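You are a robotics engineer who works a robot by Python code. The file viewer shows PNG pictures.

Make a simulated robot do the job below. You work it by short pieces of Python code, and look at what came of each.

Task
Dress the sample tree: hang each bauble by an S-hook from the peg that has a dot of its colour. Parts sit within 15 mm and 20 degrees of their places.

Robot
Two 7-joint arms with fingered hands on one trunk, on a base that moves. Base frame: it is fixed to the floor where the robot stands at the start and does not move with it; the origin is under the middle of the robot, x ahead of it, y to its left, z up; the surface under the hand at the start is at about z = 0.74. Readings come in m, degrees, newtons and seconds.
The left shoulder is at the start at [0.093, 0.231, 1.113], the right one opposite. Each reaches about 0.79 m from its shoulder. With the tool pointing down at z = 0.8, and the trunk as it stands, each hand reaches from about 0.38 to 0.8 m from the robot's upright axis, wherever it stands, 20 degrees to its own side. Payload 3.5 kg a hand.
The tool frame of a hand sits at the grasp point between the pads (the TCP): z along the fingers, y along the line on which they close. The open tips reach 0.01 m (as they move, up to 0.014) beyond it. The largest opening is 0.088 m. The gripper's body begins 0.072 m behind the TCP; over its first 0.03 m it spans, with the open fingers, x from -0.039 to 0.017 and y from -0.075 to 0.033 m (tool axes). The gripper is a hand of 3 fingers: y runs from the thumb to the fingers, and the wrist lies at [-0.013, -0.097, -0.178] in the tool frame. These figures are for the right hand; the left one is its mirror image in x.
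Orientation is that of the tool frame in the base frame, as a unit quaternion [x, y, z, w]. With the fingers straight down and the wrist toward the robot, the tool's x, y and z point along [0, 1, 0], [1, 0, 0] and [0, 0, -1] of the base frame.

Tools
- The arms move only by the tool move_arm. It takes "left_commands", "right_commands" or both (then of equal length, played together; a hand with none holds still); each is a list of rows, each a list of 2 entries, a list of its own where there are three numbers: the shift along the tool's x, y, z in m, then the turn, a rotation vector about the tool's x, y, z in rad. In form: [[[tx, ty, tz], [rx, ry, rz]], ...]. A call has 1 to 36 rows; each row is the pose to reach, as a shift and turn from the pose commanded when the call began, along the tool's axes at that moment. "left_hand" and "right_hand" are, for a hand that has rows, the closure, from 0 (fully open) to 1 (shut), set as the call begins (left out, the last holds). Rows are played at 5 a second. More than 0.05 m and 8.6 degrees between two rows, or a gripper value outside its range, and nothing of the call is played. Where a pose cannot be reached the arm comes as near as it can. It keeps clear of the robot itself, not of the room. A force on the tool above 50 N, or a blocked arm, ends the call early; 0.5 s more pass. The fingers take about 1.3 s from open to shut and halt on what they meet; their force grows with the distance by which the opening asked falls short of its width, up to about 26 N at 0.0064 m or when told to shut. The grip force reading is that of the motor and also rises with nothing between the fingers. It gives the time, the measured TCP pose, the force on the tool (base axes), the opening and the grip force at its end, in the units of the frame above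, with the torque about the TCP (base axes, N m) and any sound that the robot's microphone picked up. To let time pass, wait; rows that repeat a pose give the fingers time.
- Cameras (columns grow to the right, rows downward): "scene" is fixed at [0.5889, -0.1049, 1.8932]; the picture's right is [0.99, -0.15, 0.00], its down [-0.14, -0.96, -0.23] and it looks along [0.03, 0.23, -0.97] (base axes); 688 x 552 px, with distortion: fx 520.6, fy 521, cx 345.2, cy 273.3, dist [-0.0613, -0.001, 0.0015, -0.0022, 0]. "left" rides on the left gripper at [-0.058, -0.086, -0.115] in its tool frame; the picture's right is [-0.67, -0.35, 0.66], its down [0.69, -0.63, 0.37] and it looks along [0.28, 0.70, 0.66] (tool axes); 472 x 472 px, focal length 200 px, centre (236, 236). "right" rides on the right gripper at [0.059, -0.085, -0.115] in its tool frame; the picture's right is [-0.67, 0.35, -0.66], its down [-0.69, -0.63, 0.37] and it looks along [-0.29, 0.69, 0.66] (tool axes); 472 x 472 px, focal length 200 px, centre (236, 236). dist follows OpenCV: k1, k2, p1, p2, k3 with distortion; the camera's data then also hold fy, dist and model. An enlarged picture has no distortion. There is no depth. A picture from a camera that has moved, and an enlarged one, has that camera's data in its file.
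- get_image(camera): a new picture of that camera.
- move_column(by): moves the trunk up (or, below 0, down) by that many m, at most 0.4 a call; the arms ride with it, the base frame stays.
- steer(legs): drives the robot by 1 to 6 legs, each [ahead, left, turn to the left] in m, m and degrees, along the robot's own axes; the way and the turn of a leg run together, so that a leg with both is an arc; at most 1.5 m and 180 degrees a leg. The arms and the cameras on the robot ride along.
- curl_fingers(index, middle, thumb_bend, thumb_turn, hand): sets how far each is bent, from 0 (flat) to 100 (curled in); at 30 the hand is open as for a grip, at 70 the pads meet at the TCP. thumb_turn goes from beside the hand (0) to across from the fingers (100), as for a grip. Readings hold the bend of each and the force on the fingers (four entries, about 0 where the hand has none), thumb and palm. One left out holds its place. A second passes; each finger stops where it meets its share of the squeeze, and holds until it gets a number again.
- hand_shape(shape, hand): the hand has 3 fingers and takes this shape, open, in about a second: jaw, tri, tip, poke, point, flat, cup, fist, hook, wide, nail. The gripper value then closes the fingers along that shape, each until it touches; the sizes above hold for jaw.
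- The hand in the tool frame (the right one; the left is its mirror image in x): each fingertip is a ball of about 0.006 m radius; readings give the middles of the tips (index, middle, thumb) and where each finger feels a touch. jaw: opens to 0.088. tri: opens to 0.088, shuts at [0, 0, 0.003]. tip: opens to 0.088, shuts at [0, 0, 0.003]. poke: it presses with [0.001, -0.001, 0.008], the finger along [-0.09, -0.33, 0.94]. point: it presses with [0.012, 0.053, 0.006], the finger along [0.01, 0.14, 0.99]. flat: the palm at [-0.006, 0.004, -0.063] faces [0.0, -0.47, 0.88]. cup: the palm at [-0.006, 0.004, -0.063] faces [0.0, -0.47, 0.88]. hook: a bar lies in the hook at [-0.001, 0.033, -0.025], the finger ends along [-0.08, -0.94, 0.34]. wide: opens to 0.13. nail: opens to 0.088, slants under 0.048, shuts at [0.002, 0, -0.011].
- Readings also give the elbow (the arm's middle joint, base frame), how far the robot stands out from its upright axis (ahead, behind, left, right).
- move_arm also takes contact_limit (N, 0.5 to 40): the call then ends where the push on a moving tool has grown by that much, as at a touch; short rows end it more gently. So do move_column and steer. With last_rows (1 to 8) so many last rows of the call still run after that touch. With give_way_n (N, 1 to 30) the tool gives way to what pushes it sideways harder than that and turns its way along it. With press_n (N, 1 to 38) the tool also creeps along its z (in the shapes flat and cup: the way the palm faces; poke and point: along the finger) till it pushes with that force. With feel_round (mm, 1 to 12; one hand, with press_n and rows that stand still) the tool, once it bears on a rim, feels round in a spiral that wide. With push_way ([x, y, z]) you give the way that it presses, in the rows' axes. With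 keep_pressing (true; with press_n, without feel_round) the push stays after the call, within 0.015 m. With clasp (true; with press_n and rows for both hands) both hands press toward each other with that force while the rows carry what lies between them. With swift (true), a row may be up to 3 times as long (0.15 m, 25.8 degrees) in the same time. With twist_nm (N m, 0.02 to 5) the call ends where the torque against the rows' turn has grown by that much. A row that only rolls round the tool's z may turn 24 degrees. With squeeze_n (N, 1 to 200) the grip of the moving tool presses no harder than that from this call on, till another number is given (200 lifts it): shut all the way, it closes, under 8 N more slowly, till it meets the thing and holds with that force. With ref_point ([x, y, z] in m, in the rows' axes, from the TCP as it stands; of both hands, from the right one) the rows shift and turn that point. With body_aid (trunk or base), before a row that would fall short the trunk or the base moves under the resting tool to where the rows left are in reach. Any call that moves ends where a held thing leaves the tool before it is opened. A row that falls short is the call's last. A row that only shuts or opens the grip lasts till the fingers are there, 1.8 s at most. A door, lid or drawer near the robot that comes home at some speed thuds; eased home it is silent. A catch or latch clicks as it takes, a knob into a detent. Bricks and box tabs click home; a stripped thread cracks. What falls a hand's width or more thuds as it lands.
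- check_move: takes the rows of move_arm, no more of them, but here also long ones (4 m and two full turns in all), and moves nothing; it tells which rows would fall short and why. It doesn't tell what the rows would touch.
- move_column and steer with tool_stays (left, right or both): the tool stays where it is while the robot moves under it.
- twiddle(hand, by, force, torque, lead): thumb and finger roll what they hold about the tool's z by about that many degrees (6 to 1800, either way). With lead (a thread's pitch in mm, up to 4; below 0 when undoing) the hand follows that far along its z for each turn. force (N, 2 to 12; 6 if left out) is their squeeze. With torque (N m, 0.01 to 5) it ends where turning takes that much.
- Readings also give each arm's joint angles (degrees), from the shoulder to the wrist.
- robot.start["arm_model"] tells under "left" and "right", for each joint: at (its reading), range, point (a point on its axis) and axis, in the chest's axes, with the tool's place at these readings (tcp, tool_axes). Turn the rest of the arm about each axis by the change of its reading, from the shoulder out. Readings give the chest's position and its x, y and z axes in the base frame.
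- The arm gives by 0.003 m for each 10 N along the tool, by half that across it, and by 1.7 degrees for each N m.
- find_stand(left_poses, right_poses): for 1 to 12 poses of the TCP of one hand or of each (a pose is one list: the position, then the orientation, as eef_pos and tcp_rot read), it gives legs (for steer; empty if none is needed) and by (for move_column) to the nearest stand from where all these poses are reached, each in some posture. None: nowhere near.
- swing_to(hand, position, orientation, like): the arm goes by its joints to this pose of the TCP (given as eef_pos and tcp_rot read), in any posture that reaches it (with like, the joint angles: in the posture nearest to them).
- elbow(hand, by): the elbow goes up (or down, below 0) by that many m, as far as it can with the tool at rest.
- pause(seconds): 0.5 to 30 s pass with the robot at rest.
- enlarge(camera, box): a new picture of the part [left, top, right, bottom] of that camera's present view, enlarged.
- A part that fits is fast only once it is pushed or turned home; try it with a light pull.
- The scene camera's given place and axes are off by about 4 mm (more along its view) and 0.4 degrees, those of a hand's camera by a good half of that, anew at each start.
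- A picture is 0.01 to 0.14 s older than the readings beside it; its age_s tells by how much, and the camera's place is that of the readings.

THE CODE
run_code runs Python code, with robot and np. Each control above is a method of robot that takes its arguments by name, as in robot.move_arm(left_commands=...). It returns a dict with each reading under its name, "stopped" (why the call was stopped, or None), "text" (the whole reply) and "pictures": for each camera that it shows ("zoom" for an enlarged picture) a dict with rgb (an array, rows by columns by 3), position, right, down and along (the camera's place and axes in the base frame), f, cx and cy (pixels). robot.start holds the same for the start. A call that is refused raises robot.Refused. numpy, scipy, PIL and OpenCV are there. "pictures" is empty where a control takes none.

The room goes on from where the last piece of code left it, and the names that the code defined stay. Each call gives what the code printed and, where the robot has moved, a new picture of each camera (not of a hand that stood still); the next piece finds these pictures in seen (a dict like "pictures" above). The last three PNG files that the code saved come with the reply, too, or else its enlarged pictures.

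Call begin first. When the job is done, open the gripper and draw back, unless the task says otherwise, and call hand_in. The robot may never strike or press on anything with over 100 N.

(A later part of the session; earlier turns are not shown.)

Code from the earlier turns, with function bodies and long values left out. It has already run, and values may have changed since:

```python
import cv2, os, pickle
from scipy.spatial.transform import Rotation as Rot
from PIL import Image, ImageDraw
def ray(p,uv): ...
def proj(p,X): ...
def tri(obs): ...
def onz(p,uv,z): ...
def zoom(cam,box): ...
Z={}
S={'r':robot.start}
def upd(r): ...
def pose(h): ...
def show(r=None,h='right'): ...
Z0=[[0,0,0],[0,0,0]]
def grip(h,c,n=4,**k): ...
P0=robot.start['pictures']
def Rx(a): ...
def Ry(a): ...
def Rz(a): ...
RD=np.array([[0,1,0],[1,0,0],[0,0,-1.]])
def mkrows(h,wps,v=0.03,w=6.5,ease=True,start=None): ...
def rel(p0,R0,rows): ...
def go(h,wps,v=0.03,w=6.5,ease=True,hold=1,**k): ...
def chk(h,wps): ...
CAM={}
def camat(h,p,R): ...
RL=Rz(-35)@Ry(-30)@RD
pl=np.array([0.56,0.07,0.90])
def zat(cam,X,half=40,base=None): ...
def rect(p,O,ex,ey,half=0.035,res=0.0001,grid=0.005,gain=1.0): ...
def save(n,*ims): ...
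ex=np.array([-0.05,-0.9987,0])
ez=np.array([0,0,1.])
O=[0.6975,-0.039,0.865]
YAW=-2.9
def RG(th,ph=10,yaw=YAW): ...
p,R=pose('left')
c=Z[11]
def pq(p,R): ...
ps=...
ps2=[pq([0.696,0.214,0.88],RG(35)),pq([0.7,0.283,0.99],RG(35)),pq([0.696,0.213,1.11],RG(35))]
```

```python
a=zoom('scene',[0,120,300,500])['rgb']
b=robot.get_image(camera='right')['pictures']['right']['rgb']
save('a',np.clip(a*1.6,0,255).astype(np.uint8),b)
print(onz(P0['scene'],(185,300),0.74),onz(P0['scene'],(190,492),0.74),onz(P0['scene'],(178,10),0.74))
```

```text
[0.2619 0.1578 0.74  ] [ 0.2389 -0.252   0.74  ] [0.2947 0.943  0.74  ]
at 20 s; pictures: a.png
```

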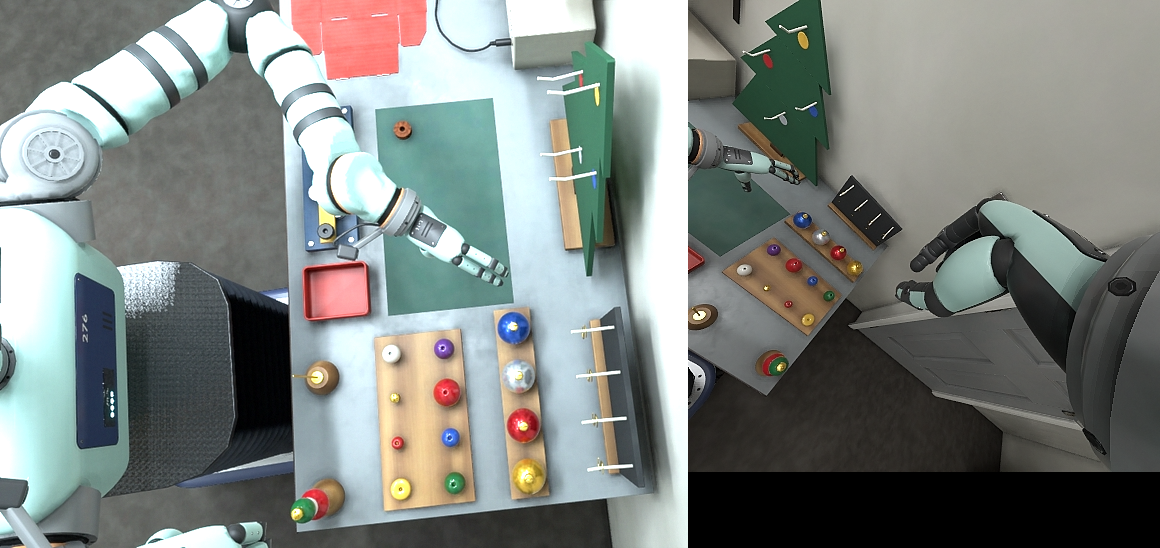

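```python
go('left',[([0.50,0.05,0.95],RL)])
upd(robot.hand_shape(shape='fist',hand='left'))
r=upd(robot.steer(legs=[[0.03,0.16,0]]));print(r['text'])
print(robot.find_stand(right_poses=ps+ps2)['text'])
print(chk('right',[([0.53,-0.08,1.15],RG(15)),([0.60,-0.12,0.98],RG(35)),([0.696,-0.04,0.862],RG(35)),([0.688,-0.22,0.862],RG(35)),([0.6,-0.22,0.825],RG(-25)),([0.6,-0.01,0.825],RG(-25)),([0.696,0.214,0.88],RG(35)),([0.7,0.283,0.99],RG(35)),([0.696,0.213,1.11],RG(35))]))
```

```text
off by [-1.8  0.9  1.2] 0.3159195555649628
clock: 25.0
left_eef_pos: [0.5282, 0.2115, 0.9501]
left_tcp_rot: [0.857, 0.445, 0.121, 0.23]
left_contact_force: [-0.9, 0.2, 0.2]
left_moment: [0.01, 0.03, -0.01]
left_opening: 0.0809
left_gripper_force: 0.1
left_shape: fist
left_bend: [100.0, 100.0, 86.0, 85.0]
left_finger forces: [0.1, 0.1, 0.0, 0.1, 0.2, 0.0]
left_fingertips: [[-0.0051, -0.0054, -0.0486], [0.008, -0.0054, -0.0476], [-0.0157, 0.0153, -0.0161]]
left_joint angles: [62.0, 57.8, -49.9, 133.9, 42.2, -68.3, 78.2]
left_elbow: [0.333, 0.5986, 1.0094]
right_eef_pos: [0.3938, -0.0166, 1.2877]
right_tcp_rot: [0.706, 0.708, -0.001, -0.001]
right_contact_force: [-0.3, -0.4, -1.0]
right_moment: [-0.02, 0.01, 0.0]
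right_opening: 0.0125
right_gripper_force: 0.0
right_shape: tip
right_bend: [64.0, 93.0, 65.0, 100.0]
right_finger forces: [0.1, 0.0, 0.1, 0.0, 0.0, 0.1]
right_fingertips: [[0.001, 0.0115, 0.0022], [-0.0072, -0.0024, -0.0396], [-0.0009, -0.0131, 0.003]]
right_joint angles: [145.9, 78.5, -65.7, 108.3, -122.0, 137.9, -165.9]
right_elbow: [0.2453, -0.2668, 1.3109]
trunk travel left (down, up): [-0.175, 0.28]
robot x, y, heading: [0.0306, 0.1611, 0.1]
stands out: [0.518, 0.259, 0.508, 0.493]
chest position: [0.0663, 0.1611, 1.0945]
chest axes: [[0.9781, -0.0004, -0.2083], [0.0001, 1.0, -0.0015], [0.2083, 0.0015, 0.9781]]
legs: [[0.075, 0.0, 0.0]]
by: -0.1
right hand would fall short: row 5, 6 (row 5: joint 5 at its end (1 is at the shoulder); short by 0.017 m and 11.0 degrees; another posture of the arm reaches the last pose; with body_aid the robot looks for a place from which the rows are in reach)
right fingertips at the last pose, as now bent (base frame): [[0.707, 0.211, 1.111], [0.684, 0.184, 1.138], [0.683, 0.214, 1.106]]
at 25 s; pictures: scene, right, left
```

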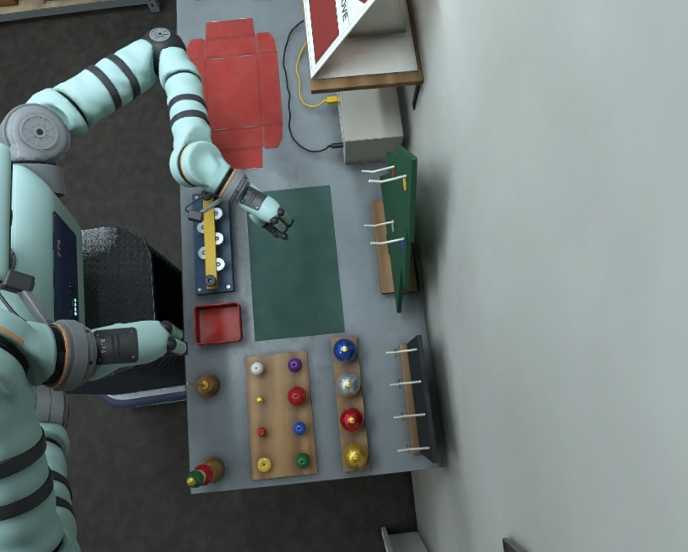

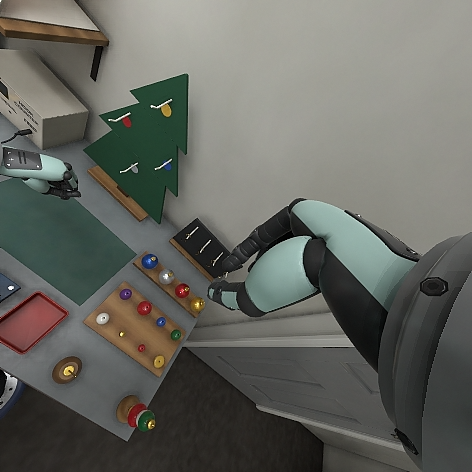

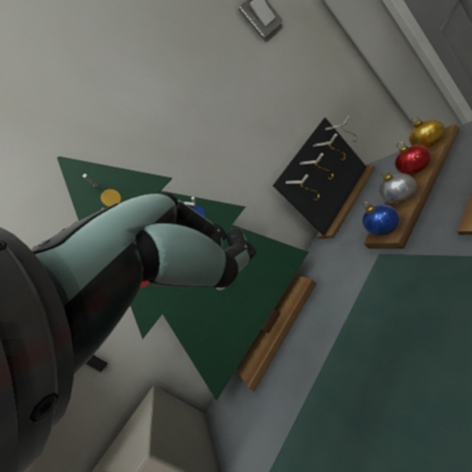

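```python
from scipy.optimize import least_squares
AM=robot.start['arm_model']
def chest(r=None):
    r=r or S['r'];return np.array(r['chest position']),np.array(r['chest axes']).T
def fk(h,q,ch=None,allp=False):
    m=AM[h];cp,cR=ch or chest()
    R=np.eye(3);t=np.zeros(3);pts=[]
    for a,p,ax,qi in zip(m['at'],m['point'],m['axis'],q):
        p=np.array(p);pts.append(cp+cR@(R@p+t))
        Ri=Rot.from_rotvec(np.array(ax)/np.linalg.norm(ax)*np.radians(qi-a)).as_matrix()
        t=t+R@(p-Ri@p);R=R@Ri
    P=cp+cR@(R@np.array(m['tcp'])+t);RR=cR@R@np.array(m['tool_axes']).T
    return (P,RR,pts) if allp else (P,RR)
for h in ['left','right']:
    P,RR=fk(h,S['r'][h+'_joint angles']);p,R=pose(h);print(h,(P-p)*1000,np.degrees(Rot.from_matrix(R.T@RR).as_rotvec()))
def ik(h,p,R,q0,wq=0.0003,ch=None):
    rg=np.array(AM[h]['range']);mid=rg.mean(1);hw=(rg[:,1]-rg[:,0])/2
    def f(q):
        P,RR=fk(h,q,ch)
        return np.r_[(P-p)*10,Rot.from_matrix(R.T@RR).as_rotvec(),wq*(q-q0)*0.1,0.01*((q-mid)/hw)**4]
    s=least_squares(f,np.clip(q0,rg[:,0]+3,rg[:,1]-3),bounds=(rg[:,0]+2,rg[:,1]-2))
    return s.x,np.linalg.norm(s.fun[:3])*100,np.degrees(np.linalg.norm(s.fun[3:6]))
seq=[([0.60,-0.12,0.98],RG(35)),([0.696,-0.04,0.862],RG(35)),([0.688,-0.22,0.862],RG(35)),([0.6,-0.22,0.825],RG(-25)),([0.6,-0.01,0.825],RG(-25)),([0.6,-0.01,0.85],RG(35)),([0.696,0.214,0.88],RG(35)),([0.7,0.283,0.99],RG(35)),([0.696,0.213,1.11],RG(35))]
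for q0 in [[60,57,-53,110,-122,60,-120],[60,57,-53,110,40,-60,40],[60,57,-53,110,-40,50,-70],[60,57,-53,110,120,-60,120]]:
    q=np.array(q0,float);print()
    for p,R in seq:
        q,ep,er=ik('right',np.array(p),R,q);print(q.round(),round(ep,1),round(er,1),fk('right',q,allp=True)[2][3])
```

```text
left [-2.1078  0.1253  2.1258] [-0.1996 -0.0078  0.1417]
right [-4.5246  0.0298  2.4827] [-0.121  -0.096   0.0389]

[  73.   95.  -66.  113. -110.   29. -119.] 0.0 0.0 [ 0.2232 -0.3555  1.1512]
[  71.   65.  -69.   89. -134.   28. -108.] 0.0 0.0 [ 0.3328 -0.289   1.0543]
[  50.   71.  -41.   74.  -90.   34. -170.] 1.0 2.5 [ 0.2693 -0.331   1.0261]
[ 120.   66. -145.  107. -162.   53.  -97.] 1.4 4.5 [ 0.346  -0.25    1.2135]
[ 119.   38. -130.  107. -156.   79.  -94.] 0.0 0.0 [ 0.4111 -0.1143  1.1989]
[  45.   63.  -42.  113. -159.   49. -107.] 0.0 0.0 [ 0.2717 -0.3135  0.9815]
[  99.   33.  -95.   79. -156.   43.  -67.] 0.0 0.0 [ 0.4257 -0.1105  1.1041]
[ 119.   25. -103.   70. -130.   41.  -73.] 0.0 0.0 [ 0.415  -0.0411  1.1915]
[ 125.   41.  -95.   78. -117.   49.  -95.] 0.0 0.0 [ 0.3938 -0.1122  1.2439]

[ 49.  89. -34. 112.  87. -41.  74.] 0.0 0.0 [ 0.2217 -0.3612  1.1016]
[ 56.  57. -43.  88.  65. -42.  73.] 0.0 0.0 [ 0.3174 -0.2807  0.9886]
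[ 41.  54.  -7.  71.  95. -59.  27.] 0.0 0.0 [ 0.2724 -0.2948  0.9488]
[ 32.  55. -20. 109.  41. -90.  56.] 0.0 0.0 [ 0.234  -0.3058  0.9301]
[  41.   14.  -23.  106.   20. -117.   58.] 0.0 0.0 [ 0.2832 -0.1137  0.8406]
[ 29.  25.  -3. 112.  56. -80.  64.] 0.0 0.0 [ 0.2318 -0.1883  0.8331]
[ 63.  13. -32.  78.  37. -69.  89.] 0.0 0.0 [ 0.37   -0.0761  0.9222]
[ 85.  13. -41.  69.  49. -77. 102.] 0.0 0.0 [ 0.4139 -0.0356  1.0206]
[ 93.  25. -36.  77.  68. -90. 102.] 0.0 0.0 [ 0.4271 -0.0869  1.0859]

[  77.   96.  -70.  113. -110.   28. -118.] 0.0 0.0 [ 0.2236 -0.3545  1.1558]
[  71.   65.  -69.   89. -134.   28. -107.] 0.0 0.0 [ 0.333  -0.289   1.0551]
[  50.   71.  -41.   74.  -90.   34. -170.] 1.0 2.5 [ 0.2693 -0.331   1.0261]
[ 120.   66. -145.  107. -162.   53.  -97.] 1.4 4.5 [ 0.346  -0.25    1.2135]
[ 119.   38. -130.  107. -156.   79.  -94.] 0.0 0.0 [ 0.4111 -0.1143  1.1989]
[  45.   63.  -42.  113. -159.   49. -107.] 0.0 0.0 [ 0.2717 -0.3135  0.9815]
[  99.   33.  -95.   79. -156.   43.  -67.] 0.0 0.0 [ 0.4257 -0.1105  1.1041]
[ 119.   25. -103.   70. -130.   41.  -73.] 0.0 0.0 [ 0.415  -0.0411  1.1915]
[ 125.   41.  -95.   78. -117.   49.  -95.] 0.0 0.0 [ 0.3938 -0.1122  1.2439]

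[ 50.  89. -35. 112.  86. -41.  74.] 0.0 0.0 [ 0.2216 -0.3612  1.1039]
[ 56.  57. -44.  88.  65. -42.  73.] 0.0 0.0 [ 0.3178 -0.2813  0.9905]
[ 41.  54.  -7.  71.  95. -59.  27.] 0.0 0.0 [ 0.2723 -0.2953  0.9494]
[ 32.  55. -20. 109.  41. -90.  56.] 0.0 0.0 [ 0.2341 -0.3062  0.9307]
[  41.   14.  -23.  106.   20. -117.   58.] 0.0 0.0 [ 0.2832 -0.1138  0.8406]
[ 29.  25.  -3. 112.  56. -80.  65.] 0.0 0.0 [ 0.2318 -0.1883  0.8332]
[ 63.  13. -32.  78.  37. -69.  89.] 0.0 0.0 [ 0.37   -0.0761  0.9222]
[ 85.  13. -41.  69.  49. -77. 102.] 0.0 0.0 [ 0.4139 -0.0356  1.0206]
[ 93.  25. -36.  77.  68. -90. 102.] 0.0 0.0 [ 0.4271 -0.0869  1.0859]
at 25 s; pictures: none, as the robot has not moved
```

```python
p=np.array([0.52,-0.18,1.13]);R=RG(25)
q,ep,er=ik('right',p,R,np.array([65,90,-45,112,85,-50,74.]));print(q.round(),ep,er,fk('right',q,allp=True)[2][3])
q0=np.array(S['r']['right_joint angles'])
for s in np.linspace(0,1,9): print(fk('right',q0+(q-q0)*s)[0])
try:
    r=upd(robot.swing_to(hand='right',position=p.tolist(),orientation=Rot.from_matrix(R).as_quat().tolist(),like=q.tolist()));show()
except robot.Refused as e: print(e)
```

```text
[ 90. 115. -59. 116. 122. -57.  59.] 0.0012060141570293373 0.001550901365370462 [ 0.1294 -0.357   1.2077]
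[ 0.3893 -0.0166  1.2902]
[0.3775 0.0242 1.2703]
[0.3578 0.0665 1.2954]
[0.3669 0.0779 1.3616]
[0.4265 0.0403 1.4211]
[ 0.5134 -0.0349  1.4191]
[ 0.5761 -0.114   1.3426]
[ 0.5777 -0.1656  1.2284]
[ 0.52 -0.18  1.13]
t 29.2 stop None pos [0.5201, -0.1798, 1.1294] rot [0.718, 0.655, 0.217, -0.087] F [-0.8, -0.2, -0.5] open 0.0125 grip 0.1 
  bend [64.0, 93.0, 65.0, 100.0] ff [0.1, 0.0, 0.0, 0.0, 0.0, 0.0] tips [[-0.0001, 0.0123, 0.0034], [-0.0072, -0.0024, -0.0396], [-0.0009, -0.0131, 0.003]] 
  q [92.2, 115.5, -60.0, 116.8, 122.0, -57.3, 60.0] elbow [0.1262, -0.3616, 1.2075]
at 29 s; pictures: scene, right
```

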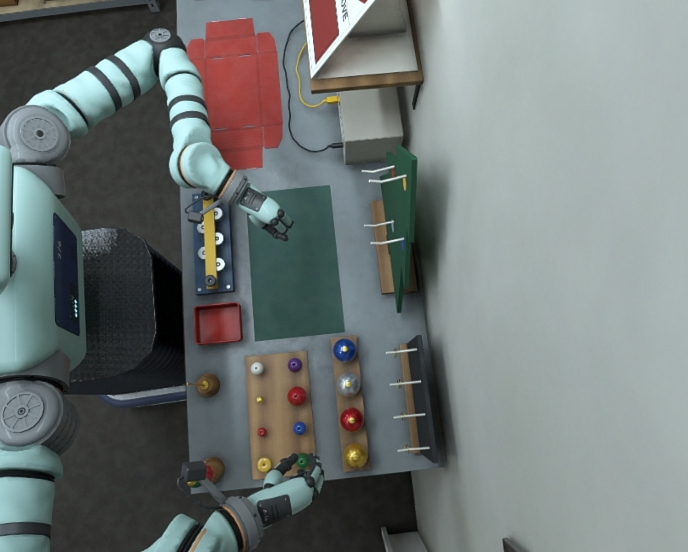

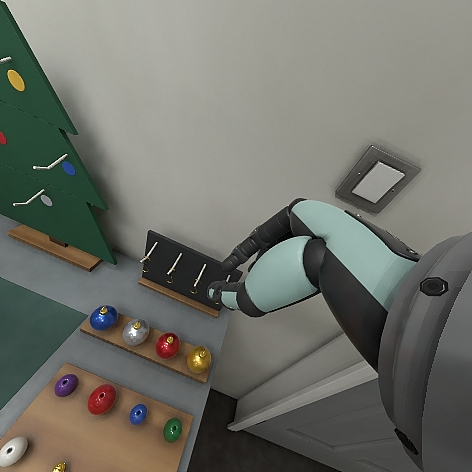

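```python
CAM['left']=(np.array([-0.058,-0.086,-0.115]),CAM['left'][1]);CAM['right']=(np.array([0.059,-0.085,-0.115]),CAM['right'][1])
def lpose(cp,yaw,pitch,roll=0):
    R=Rz(yaw)@Ry(-pitch)@Rx(roll)@RD
    return np.array(cp)-R@CAM['left'][0],R
go('right',[([0.60,-0.12,0.95],RG(35))]);show()
L=lpose([0.50,0.13,0.99],-45,25);print(L[0],proj(camat('left',*L),[[0.6,-0.12,0.95],[0.695,-0.04,0.87],[0.695,-0.22,0.87],[0.6,-0.01,0.8],[0.6,-0.226,0.8]]))
print(chk('left',[L]))
go('left',[L]);show(h='left')
p,R=pose('right')
Z[13]=zat('left',p-0.04*R[:,2],60)
save('a',rect(Z[13],p-0.04*R[:,2],R[:,1],-R[:,2],half=0.07,res=0.0002,grid=0.01,gain=1.6))
print(R.T@(Z[13]['position']-p))
```

```text
t 32.5 stop None pos [0.6001, -0.1209, 0.9508] rot [0.708, 0.636, 0.27, -0.147] F [-0.3, 0.4, 0.6] open 0.0125 grip 0.1 
  bend [64.0, 93.0, 65.0, 100.0] ff [0.1, 0.0, 0.0, 0.1, 0.0, 0.0] tips [[-0.0001, 0.0123, 0.0034], [-0.0072, -0.0024, -0.0396], [-0.0009, -0.0131, 0.003]] 
  q [72.8, 94.5, -68.7, 113.7, 76.3, -26.3, 80.6] elbow [0.2255, -0.3563, 1.145]
[0.6305 0.0815 0.9221] [[323.7591  89.4679]
 [284.5412 219.0115]
 [318.7048 144.0129]
 [386.0199 258.925 ]
 [402.4169 139.3267]]
every row is in reach
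left fingertips at the last pose, as now bent (base frame): [[0.609, 0.097, 0.964], [0.618, 0.106, 0.963], [0.624, 0.066, 0.943]]
off by [-0.792   2.4676  0.0802] 0.15113876877234952
t 35.3 stop None pos [0.6297, 0.084, 0.9222] rot [0.902, 0.373, 0.084, 0.2] F [0.3, -0.4, 0.4] open 0.0809 grip 0.1 
  bend [100.0, 100.0, 86.0, 85.0] ff [0.0, 0.1, 0.0, 0.0, 0.0, 0.1] tips [[-0.0051, -0.0054, -0.0486], [0.008, -0.0054, -0.0476], [-0.0157, 0.0153, -0.0161]] 
  q [79.6, 34.9, -61.0, 94.3, 52.0, -50.0, 54.5] elbow [0.4047, 0.4703, 1.0219]
[ 0.2249 -0.1291  0.087 ]
at 35 s; pictures: scene, right, left, a.png
```

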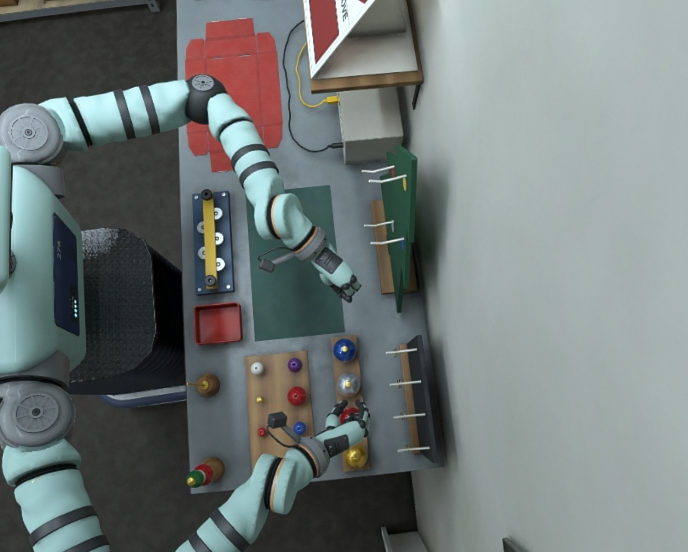

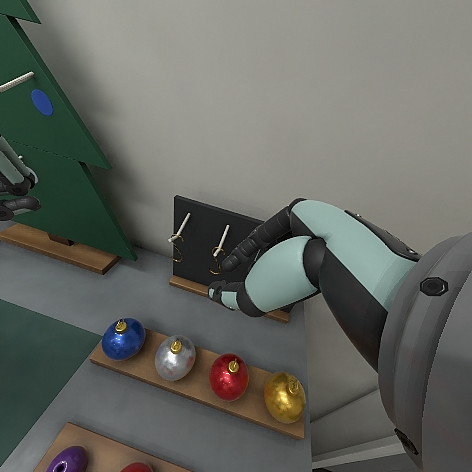

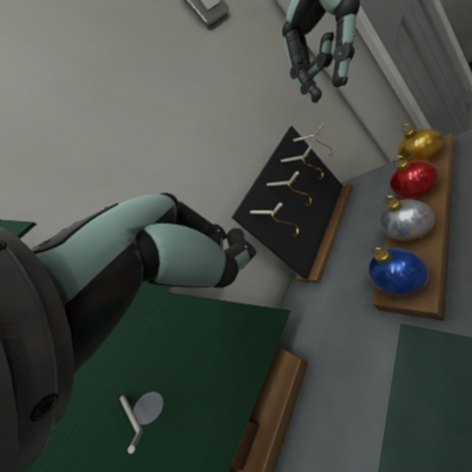

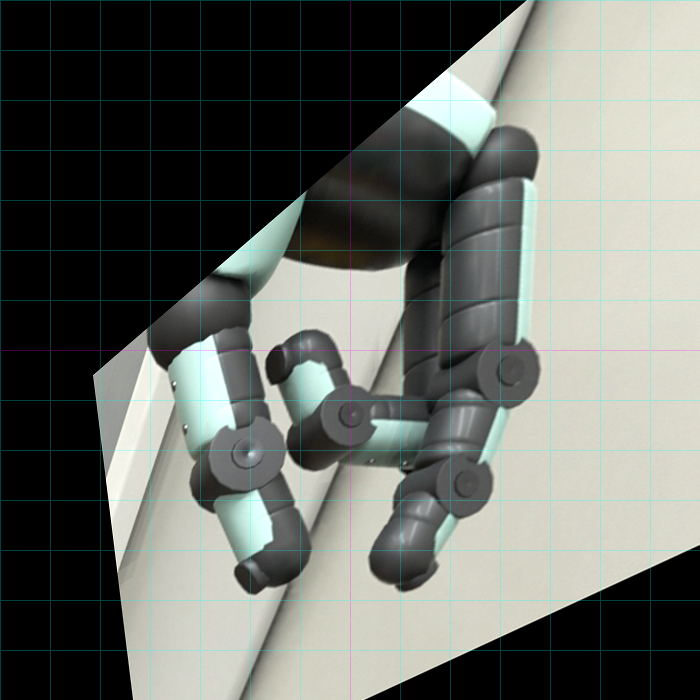

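```python
def snap(cam,X,half=40):
    z=zat(cam,X,half);z=dict(z);z['cam']=cam
    if cam!='scene': z['tcp']=pose(cam)
    return z
HK0=[np.array([0.6955-0.00305*i,-0.039-0.06*i,0.865]) for i in range(4)]
views=[]
def vis(cam,X):
    u,v=proj(camat(cam,*pose(cam)),X)[0]
    return u,v
for p,R in [([0.63,-0.17,0.90],RG(35)),([0.64,-0.25,0.91],RG(35)),([0.63,-0.25,0.88],RG(10,30)),([0.62,-0.17,0.87],RG(0,35,-25)),([0.64,-0.27,0.90],RG(20,20,20))]:
    go('right',[(p,R)],hold=2)
    pp,RR=pose('right')
    out=[]
    for i in range(4):
        u,v=vis('right',HK0[i])
        if 30<u<200 and 30<v<440:
            z=snap('right',HK0[i]);z['hook']=i;views.append(z);out.append(i)
    print(out,(pp-p)*1000,RR.T@(views[-1]['position']-pp),S['r']['right_elbow'],S['r']['right_joint angles'])
for i in range(3):
    z=snap('left',HK0[i]);z['hook']=i;views.append(z)
print(len(views))
def tile(ims,nc=5,sz=300):
    ims=[cv2.resize(i,(sz,sz),interpolation=cv2.INTER_AREA) for i in ims]
    while len(ims)%nc: ims.append(np.zeros_like(ims[0]))
    return np.vstack([np.hstack(ims[i:i+nc]) for i in range(0,len(ims),nc)])
save('a',tile([v['rgb'] for v in views]))
```

```text
off by [0.5 1.9 0.8] 0.2402505364267807
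[0, 1] [0.5 1.9 0.8] [ 0.0589 -0.0869 -0.1153] [0.2385, -0.3546, 1.1214] [68.7, 90.1, -72.9, 100.3, 93.0, -15.3, 52.5]
off by [-0.9 -1.2 -1.6] 0.2065504534026511
[0, 1, 2] [-0.9 -1.2 -1.6] [ 0.0602 -0.0844 -0.1155] [0.2247, -0.3587, 1.0999] [53.5, 89.2, -53.5, 85.0, 134.9, -28.1, 10.9]
[1, 2, 3] [ 0.4  0.  -0.1] [ 0.0592 -0.0858 -0.1154] [0.1938, -0.3706, 1.0661] [32.7, 86.6, -36.1, 105.1, 20.6, -28.8, 96.2]
[0, 1, 2] [ 1.2 -0.8  0.2] [ 0.058  -0.0851 -0.1164] [0.2514, -0.3139, 0.9584] [38.2, 60.3, -36.2, 116.7, 21.0, -94.5, 110.2]
STOPPED stopped in row 1 (right hand): the arm was blocked (forearm on something outside); the commanded pose is now the measured one
off by [-19.5  99.  -26.1] 53.4463473858949
[0, 1, 2] [-19.5  99.  -26.1] [ 0.0601 -0.0825 -0.1148] [0.2394, -0.2992, 0.9254] [33.4, 53.5, -27.1, 116.4, 17.9, -93.0, 100.7]
17
at 45 s; pictures: scene, right, a.png
```

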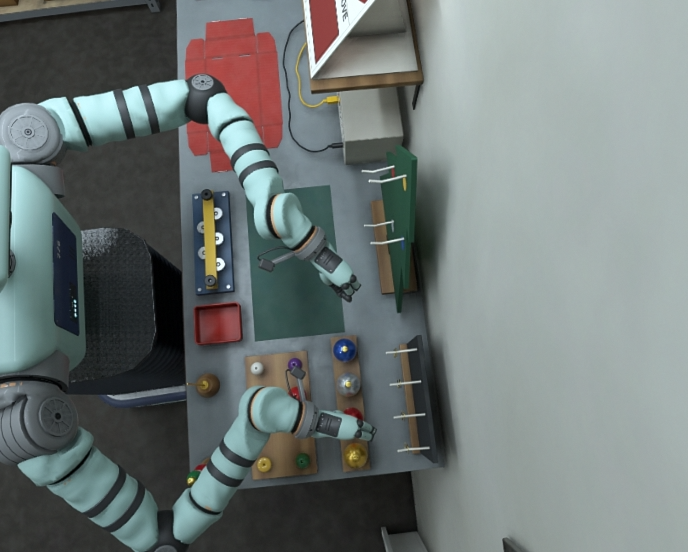

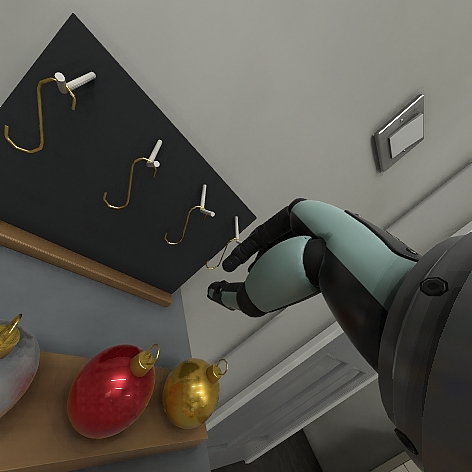

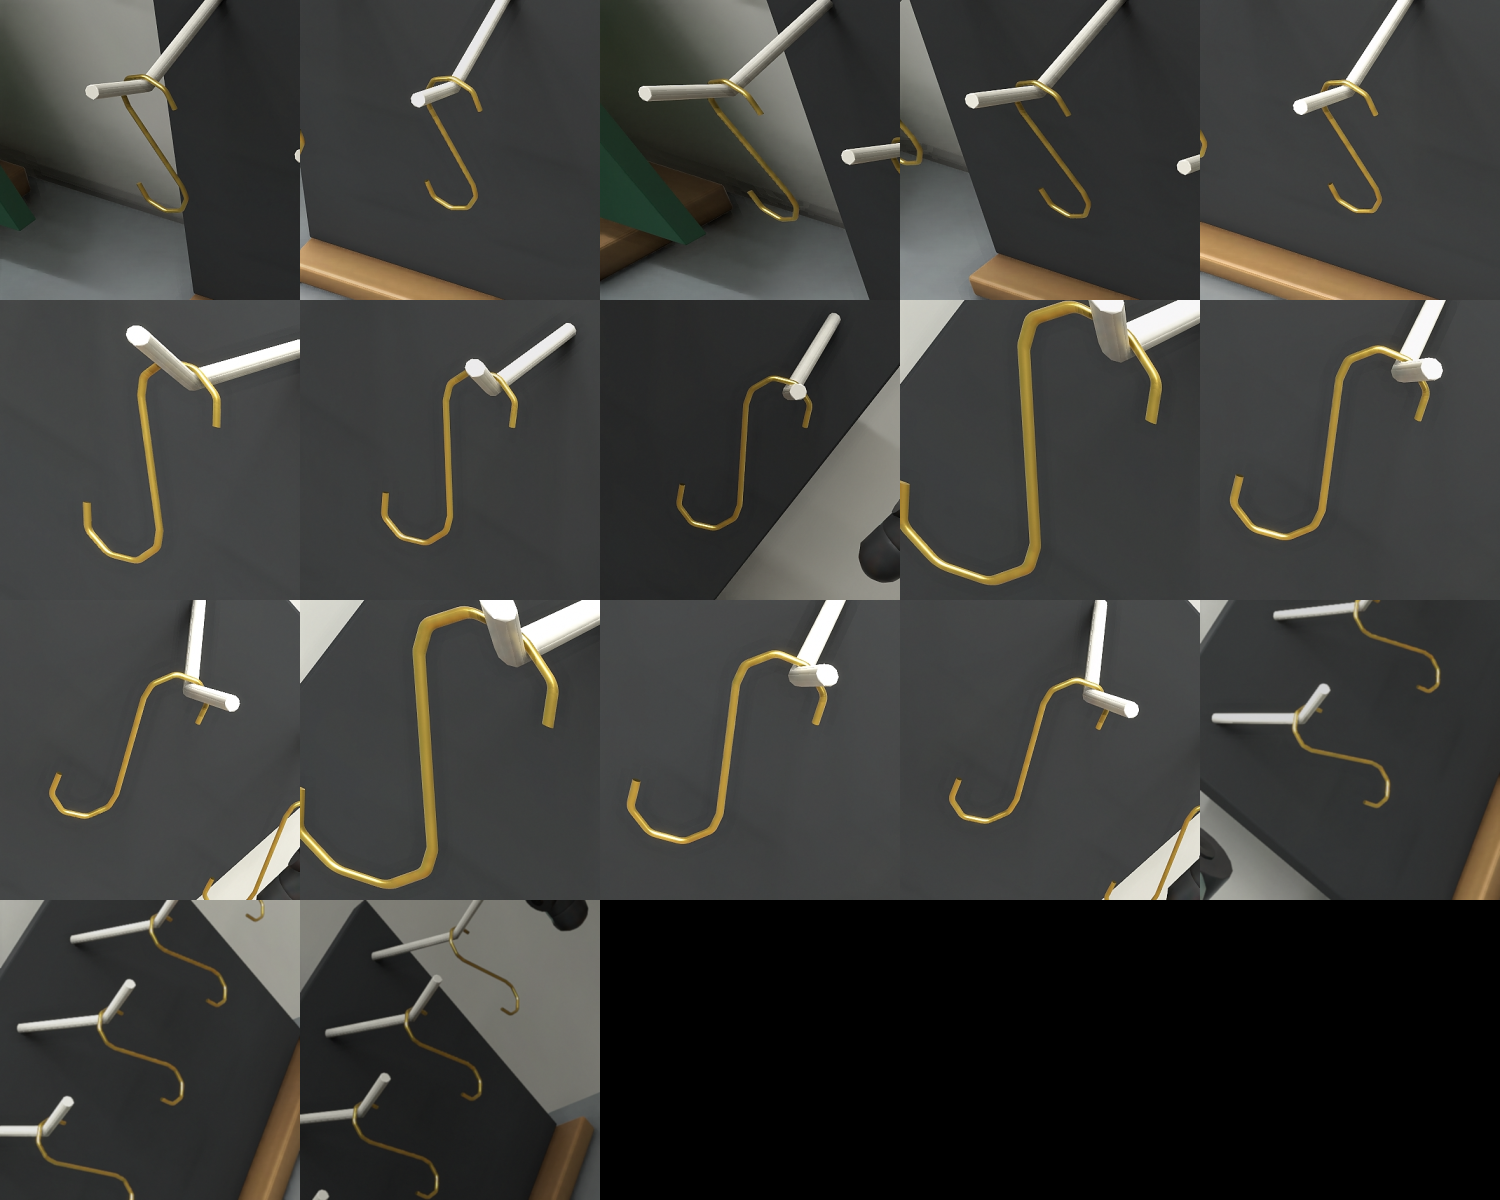

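```python
print(S['r']['text'])
r=upd(robot.elbow(hand='right',by=0.12));show()
go('right',[([0.60,-0.15,0.98],RG(15,20,-10))],v=0.02,w=4);show()
a=zoom('scene',[160,430,260,510])['rgb']
b=cv2.resize(P0['scene']['rgb'][430:510,160:260],(688,550),interpolation=cv2.INTER_CUBIC)
save('a',a,b)
```

```text
clock: 45.2
left_eef_pos: [0.6303, 0.0849, 0.9247]
left_tcp_rot: [0.902, 0.373, 0.084, 0.2]
left_contact_force: [0.2, -0.7, 0.3]
left_moment: [0.03, -0.01, 0.01]
left_opening: 0.0809
left_gripper_force: 0.1
left_shape: fist
left_bend: [100.0, 100.0, 86.0, 85.0]
left_finger forces: [0.0, 0.0, 0.0, 0.0, 0.0, 0.0]
left_fingertips: [[-0.0051, -0.0054, -0.0486], [0.008, -0.0054, -0.0476], [-0.0157, 0.0153, -0.0161]]
left_joint angles: [79.7, 35.0, -60.9, 94.3, 52.1, -50.1, 54.5]
left_elbow: [0.4039, 0.4713, 1.0215]
right_eef_pos: [0.6205, -0.171, 0.8739]
right_tcp_rot: [0.804, 0.513, 0.161, 0.255]
right_contact_force: [0.7, -0.4, 0.5]
right_moment: [0.0, 0.01, 0.0]
right_opening: 0.0125
right_gripper_force: 0.1
right_shape: tip
right_bend: [64.0, 93.0, 65.0, 100.0]
right_finger forces: [0.0, 0.0, 0.0, 0.0, 0.1, 0.0]
right_fingertips: [[-0.0001, 0.0123, 0.0034], [-0.0072, -0.0024, -0.0396], [-0.0009, -0.0131, 0.003]]
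right_joint angles: [33.4, 53.5, -27.1, 116.4, 17.9, -93.0, 100.7]
right_elbow: [0.2394, -0.2992, 0.9254]
right joints allow a turn about the tool's z of: [130.0, -70.0]
the right forearm leant on something, up to 37 N
trunk travel left (down, up): [-0.175, 0.279]
robot x, y, heading: [0.0306, 0.1609, 0.1]
stands out: [0.622, 0.259, 0.375, 0.535]
chest position: [0.0658, 0.1586, 1.095]
chest axes: [[0.9782, -0.0001, -0.2078], [0.0002, 1.0, 0.0007], [0.2078, -0.0007, 0.9782]]
stops so far: 1
stopped in row 1 (right hand): the arm was blocked (forearm on something outside); the commanded pose is now the measured one
t 46.5 stop None pos [0.6207, -0.1712, 0.8737] rot [0.804, 0.512, 0.16, 0.254] F [0.2, 0.1, -0.5] open 0.0125 grip 0.1 
  bend [64.0, 93.0, 65.0, 100.0] ff [0.0, 0.1, 0.1, 0.0, 0.0, 0.1] tips [[-0.0001, 0.0123, 0.0034], [-0.0072, -0.0024, -0.0396], [-0.0009, -0.0131, 0.003]] 
  q [57.0, 72.1, -62.1, 117.7, 28.4, -96.6, 129.3] elbow [0.2828, -0.3277, 1.0361]
t 49.0 stop None pos [0.6004, -0.15, 0.9816] rot [0.761, 0.611, 0.211, 0.051] F [0.3, 0.2, -0.1] open 0.0125 grip 0.1 
  bend [64.0, 93.0, 65.0, 100.0] ff [0.0, 0.0, 0.0, 0.1, 0.1, 0.0] tips [[-0.0001, 0.0123, 0.0034], [-0.0072, -0.0024, -0.0396], [-0.0009, -0.0131, 0.003]] 
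  q [66.6, 93.7, -54.0, 123.2, 57.4, -59.4, 104.9] elbow [0.2226, -0.3607, 1.1393]
at 49 s; pictures: scene, right, a.png
```

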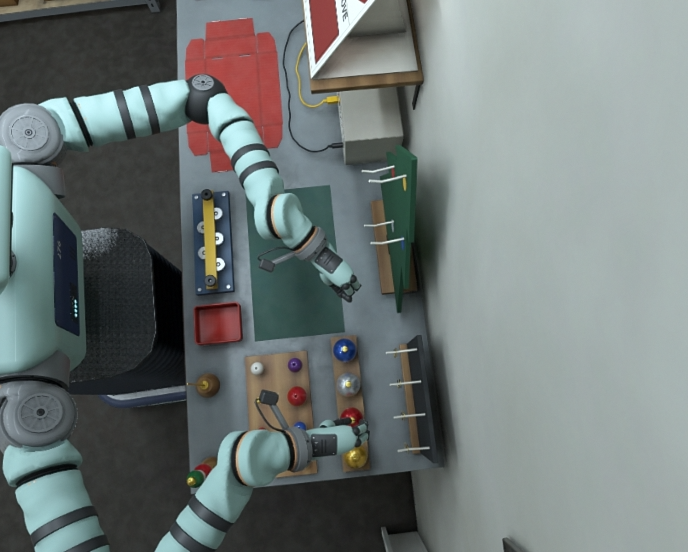

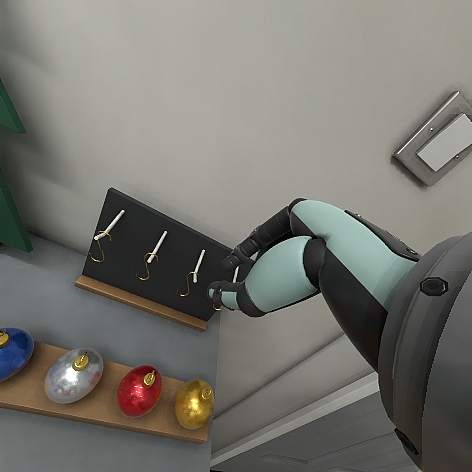

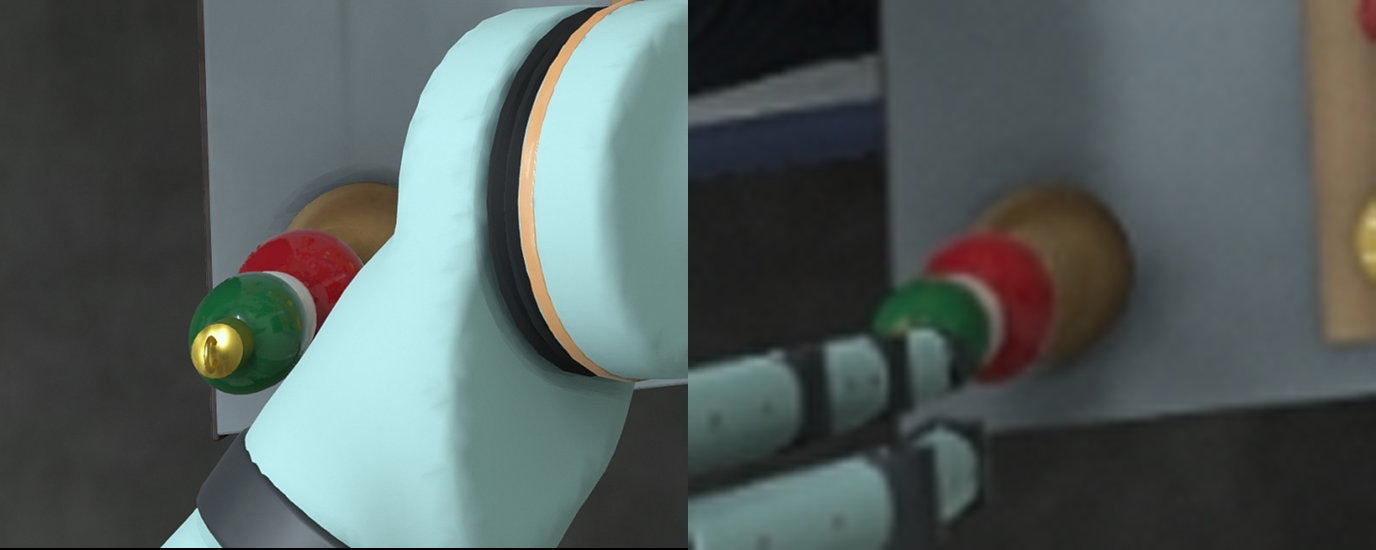

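```python
def hookmodel(r=0.0085,c=0.017):
    t=np.arcsin(r/c);pts=[]
    for a in [0,45,90,135,180]: pts.append([r*np.cos(np.radians(a)),c+r*np.sin(np.radians(a))])
    pts.append([-r*np.cos(t),c-r*np.sin(t)])
    pts=np.array(pts);pts=np.vstack([pts,-pts[::-1]])
    return np.stack([np.zeros(len(pts)),-pts[:,0],pts[:,1]],1)   # hook frame: x normal (away), y left, z up
HM=hookmodel()
def gold(rgb):
    f=cv2.GaussianBlur(rgb.astype(np.float32),(0,0),1.0);R,G,B=f[...,0],f[...,1],f[...,2]
    s=(G-B)/(G+12)
    return (s>0.27)&(R>G*0.98)&(R<G*1.5)&(G>28)
def segd(P,uv,signed=True):
    A=uv[:-1][None];D=(uv[1:]-uv[:-1])[None];Q=P[:,None]-A
    t=np.clip((Q*D).sum(2)/((D*D).sum(2)+1e-9),0,1);E=Q-t[...,None]*D
    d=np.linalg.norm(E,axis=2);k=d.argmin(1);i=np.arange(len(P))
    sg=np.sign(D[0,k,0]*E[i,k,1]-D[0,k,1]*E[i,k,0])
    return d[i,k]*(sg if signed else 1)
def goldpts(v,uv,gate,n=500):
    m=gold(v['rgb']);ys,xs=np.nonzero(m);P=np.stack([xs,ys],1).astype(float)+0.0
    if len(P)==0: return P
    P=P[segd(P,uv,False)<gate]
    return P[np.random.RandomState(0).permutation(len(P))[:n]]
def draw(v,*polys,cols=((255,0,255),(0,255,255),(255,0,0),(0,255,0))):
    im=v['rgb'].copy()
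    for X,c in zip(polys,cols*5):
        uv=proj(v,X)
        if len(uv)==1: cv2.circle(im,tuple((uv[0]*16).astype(int).tolist()),48,c,1,cv2.LINE_AA,4)
        else: cv2.polylines(im,[(uv*16).astype(np.int32)],False,c,1,cv2.LINE_AA,4)
    return im
def hk(x,M=None): return (HM if M is None else M)@Rot.from_rotvec(x[3:6]).as_matrix().T+x[:3]
for v in views:
    x0=np.r_[HK0[v['hook']],0,0,np.radians(YAW)];x=x0.copy()
    for gate in [60,30,14]:
        P=goldpts(v,proj(v,hk(x)),gate)
        s=least_squares(lambda x:np.r_[segd(P,proj(v,hk(x))),(x-x0)[:3]*500,(x-x0)[3:]*50],x,loss='soft_l1',f_scale=gate/4,x_scale=[.001]*3+[.02]*3);x=s.x
    v['P']=P;v['x']=x
    print(v['cam'],v['hook'],((x-x0)[:3]*1000).round(1),np.degrees(x[3:]).round(1),len(P),np.std(s.fun[:-6]).round(1))
save('a',tile([draw(v,hk(v['x'])) for v in views]))
```

```text
right 0 [ 0.8  0.6 -0.3] [ 1.  -0.7 -2.1] 500 2.2
right 1 [ 1.1  1.3 -0.6] [ 0.4 -0.3 -3.5] 500 2.5
right 0 [-125.8 -169.7  123.8] [ 57.9 -29.5  15.2] 500 6.2
right 1 [ 0.8 -0.5  0.8] [ 0.7 -0.4 -3.4] 500 2.6
right 2 [ 2.2  1.1 -0.2] [ 0.3 -0.4 -2.1] 500 2.6
right 1 [-0.1 -0.6 -2.5] [ 1.3 -1.6 -2.8] 500 3.7
right 2 [ 1.4  0.5 -3. ] [ 0.4 -0.5 -1.7] 500 3.1
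right 3 [ 2.2  0.8 -3.4] [ 0.2  0.3 -3.1] 500 2.8
right 0 [ 2.6  1.4 -2. ] [-0.1 -0.2 -6.3] 500 5.4
right 1 [ 4.6  1.2 -2.5] [ 0.   1.9 -2.5] 500 3.8
right 2 [ 2.7  1.8 -2. ] [-0.6 -1.4 -3.1] 500 2.8
right 0 [ 6.1  2.3 -3.6] [-0.5  1.  -2.3] 500 5.5
right 1 [ 4.4  2.3 -3.2] [ 0.1  0.3 -3.6] 500 3.7
right 2 [ 6.   1.6 -3.9] [ 0.3  0.5 -4.6] 500 3.0
left 0 [0.5 2.4 1.2] [-0.5 -0.8 -1.6] 500 2.3
left 1 [0.5 3.  1. ] [-0.7 -0.9 -2.1] 500 2.1
left 2 [ 2.6  0.4 -0.5] [ 0.5  0.1 -3.8] 500 2.0
at 49 s; pictures: a.png
```

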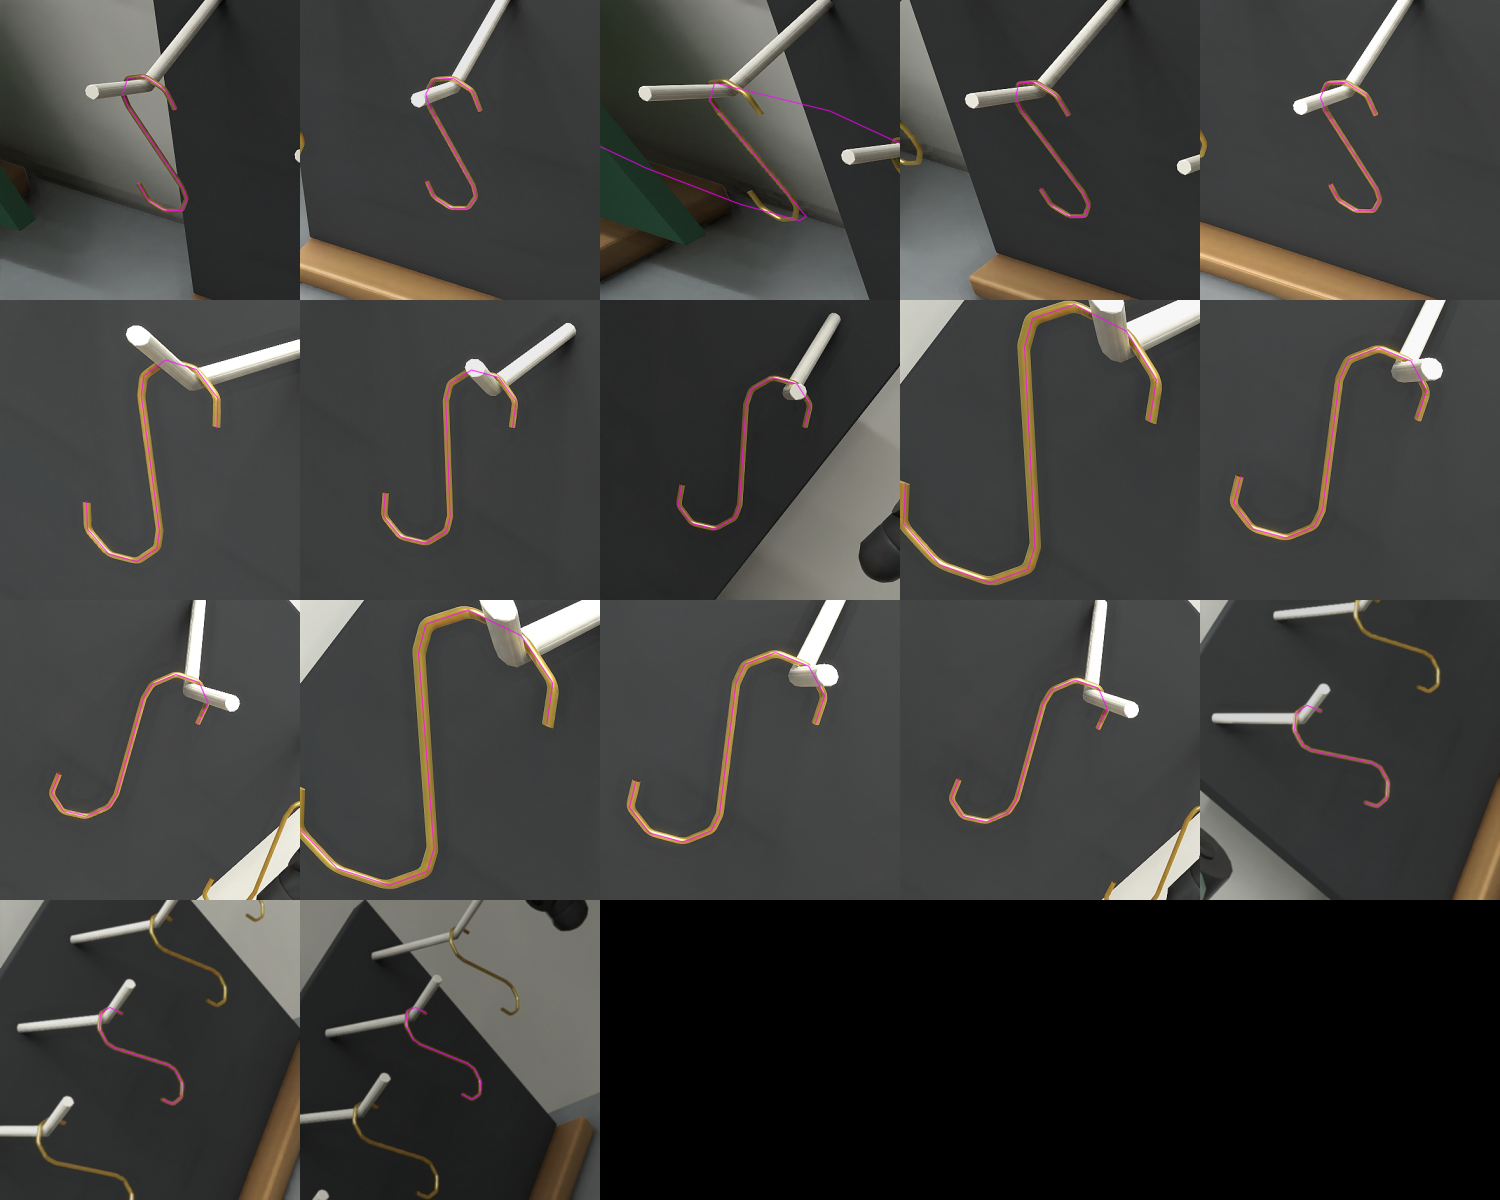

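```python
good=[v for i,v in enumerate(views) if i!=2]
def corr(v,c,dp=np.zeros(3)):
    M=np.stack([v['right'],v['down'],v['along']],1);M2=M@Rot.from_rotvec(c[3:6]).as_matrix()
    w=dict(v);w['position']=np.array(v['position'])+M@c[:3]+dp;w['right'],w['down'],w['along']=M2.T
    return w
keys=[];
for v in good:
    k=tuple(np.round(v['position'],4))
    if k not in keys: keys.append(k)
    v['k']=keys.index(k)
print(len(keys))
def unpack(x): return x[:6],x[6:12],x[12:28].reshape(4,4),x[28:30],x[30:].reshape(-1,3)
def f(x):
    cr,cl,H,sc,dp=unpack(x);M=hookmodel(0.0085+sc[0],0.017+sc[1]);res=[]
    for v in good:
        w=corr(v,cr if v['cam']=='right' else cl,dp[v['k']]);h=H[v['hook']]
        res.append(segd(v['P'][:250],proj(w,hk(np.r_[HK0[v['hook']]+h[:3],0,0,np.radians(YAW)+h[3]],M)))/6)
    res+= [cr[:3]/0.002,cr[3:]/np.radians(0.25),cl[:3]/0.002,cl[3:]/np.radians(0.25),dp.ravel()/0.0007,H[:,3]/0.03]
    return np.concatenate(res)
s=least_squares(f,np.zeros(30+3*len(keys)),x_scale=0.001,loss='soft_l1',f_scale=1.5)
cr,cl,H,sc,dp=unpack(s.x)
cov=np.linalg.inv(s.jac.T@s.jac);sd=np.sqrt(np.diag(cov))
print('right',cr[:3]*1000,np.degrees(cr[3:]),sd[:3]*1000,np.degrees(sd[3:6]));print('left',cl[:3]*1000,np.degrees(cl[3:]),sd[6:9]*1000)
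print(np.array(HK0)+H[:,:3],np.degrees(H[:,3])+YAW,sd[12:15]*1000,sc*1000);print(dp*1000)
```

```text
6
right [ 1.8636 -0.0441  0.2313] [0.057  0.0415 0.1131] [1.0729 1.4167 1.1848] [0.123  0.1542 0.1149]
left [-0.2406  0.9498  0.0106] [-0.0899 -0.002  -0.125 ] [1.5211 1.405  1.6289]
[[ 0.7    -0.0384  0.8634]
 [ 0.6968 -0.0987  0.8633]
 [ 0.6938 -0.159   0.8633]
 [ 0.691  -0.2193  0.863 ]] [-2.8698 -2.7763 -2.7154 -2.4642] [1.2898 1.1417 1.0695] [0.041 0.122]
[[ 0.0866 -0.1168  0.345 ]
 [-0.2315 -0.2284 -0.4592]
 [ 0.5859  0.5166  0.6583]
 [ 0.4455  0.2128 -0.9199]
 [-1.3088 -0.4738  0.2816]
 [ 0.0371  0.0994 -0.0448]]
at 49 s; pictures: none, as the robot has not moved
```

```python
CC={'right':cr.copy(),'left':cl.copy(),'scene':np.zeros(6)}
HKP=np.array(HK0)+H[:,:3]
def look(cam,X,half=40):
    z=snap(cam,X,half);w=corr(z,CC[cam]);w['raw']=z;return w
def circ(v,X,r,n=40):
    d=np.array(X)-v['position'];d/=np.linalg.norm(d);a=np.cross(d,[0,0,1.]);a/=np.linalg.norm(a);b=np.cross(d,a);t=np.linspace(0,2*np.pi,n)
    return np.array(X)+r*(np.outer(np.cos(t),a)+np.outer(np.sin(t),b))
OBS=[np.array([0.287,-0.217,0.89]),np.array([0.293,-0.039,0.88])]
def clear(h='right'):
    q=S['r'][h+'_joint angles'];pts=fk(h,q,allp=True)[2];out=[]
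    for o in OBS:
        best=9
        for a,b in [(pts[1],pts[3]),(pts[3],pts[5])]:
            t=np.clip((o-a)@(b-a)/((b-a)@(b-a)),0,1);best=min(best,np.linalg.norm(a+t*(b-a)-o))
        out.append(best-0.06)
    return round(min(out),3)
def st(h='right'): print('  elbow',S['r'][h+'_elbow'],'q',S['r'][h+'_joint angles'],'clear',clear(h),'stop',S['r']['stopped'])
for th in [0,-10,-20]:
    go('right',[([0.60,-0.15,0.95],RG(th))],v=0.02,w=4);st()
for i in range(2):
    upd(robot.move_arm(right_commands=[Z0]*5));st()
go('right',[([0.60,-0.15,0.92],RG(-20))],v=0.005,w=4);st()
go('right',[([0.60,-0.15,0.92],RG(5))],v=0.005,w=4);st()
go('right',[([0.60,-0.15,0.92],RG(35))],v=0.005,w=4);st()
p,R=pose('right')
v=look('right',p,40);tips=[p+R@t for t in np.array(S['r']['right_fingertips'])]
vv=camat('right',p,R);w=dict(v['raw']);w.update({k:vv[k] for k in ['position','right','down','along']})
w2=corr(w,CC['right'])
save('a',cv2.resize(draw(w,circ(w,tips[0],0.006),circ(w,tips[2],0.006)),None,fx=1.5,fy=1.5),cv2.resize(draw(w2,circ(w,tips[0],0.006),circ(w,tips[2],0.006)),None,fx=1.5,fy=1.5))
print(S['r']['right_fingertips'])
```

```text
elbow [0.2548, -0.3459, 1.1324] q [73.0, 87.5, -58.7, 116.7, 73.5, -69.0, 82.5] clear 0.182 stop None
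  elbow [0.2705, -0.3386, 1.1334] q [77.8, 84.1, -62.8, 118.4, 71.4, -80.9, 85.5] clear 0.179 stop None
  elbow [0.2952, -0.3217, 1.126] q [80.7, 80.0, -65.5, 118.8, 71.0, -93.2, 87.7] clear 0.173 stop None
  elbow [0.2952, -0.3217, 1.126] q [80.6, 80.0, -65.5, 118.8, 71.0, -93.2, 87.7] clear 0.173 stop None
  elbow [0.2952, -0.3217, 1.126] q [80.7, 79.9, -65.5, 118.8, 71.0, -93.2, 87.6] clear 0.173 stop None
  elbow [0.2934, -0.325, 1.1144] q [77.2, 78.6, -66.6, 118.5, 65.9, -91.0, 88.4] clear 0.163 stop None
off by [-1.8  0.6  2.1] 0.5889960222119793
  elbow [0.2498, -0.3521, 1.1214] q [68.6, 88.2, -59.8, 116.9, 66.8, -60.2, 84.7] clear 0.167 stop None
  elbow [0.217, -0.3638, 1.1229] q [58.1, 93.5, -58.0, 109.5, 80.1, -22.3, 69.9] clear 0.155 stop None
[[-0.0001, 0.0123, 0.0034], [-0.0072, -0.0024, -0.0396], [-0.0009, -0.0131, 0.003]]
at 62 s; pictures: scene, right, a.png
```

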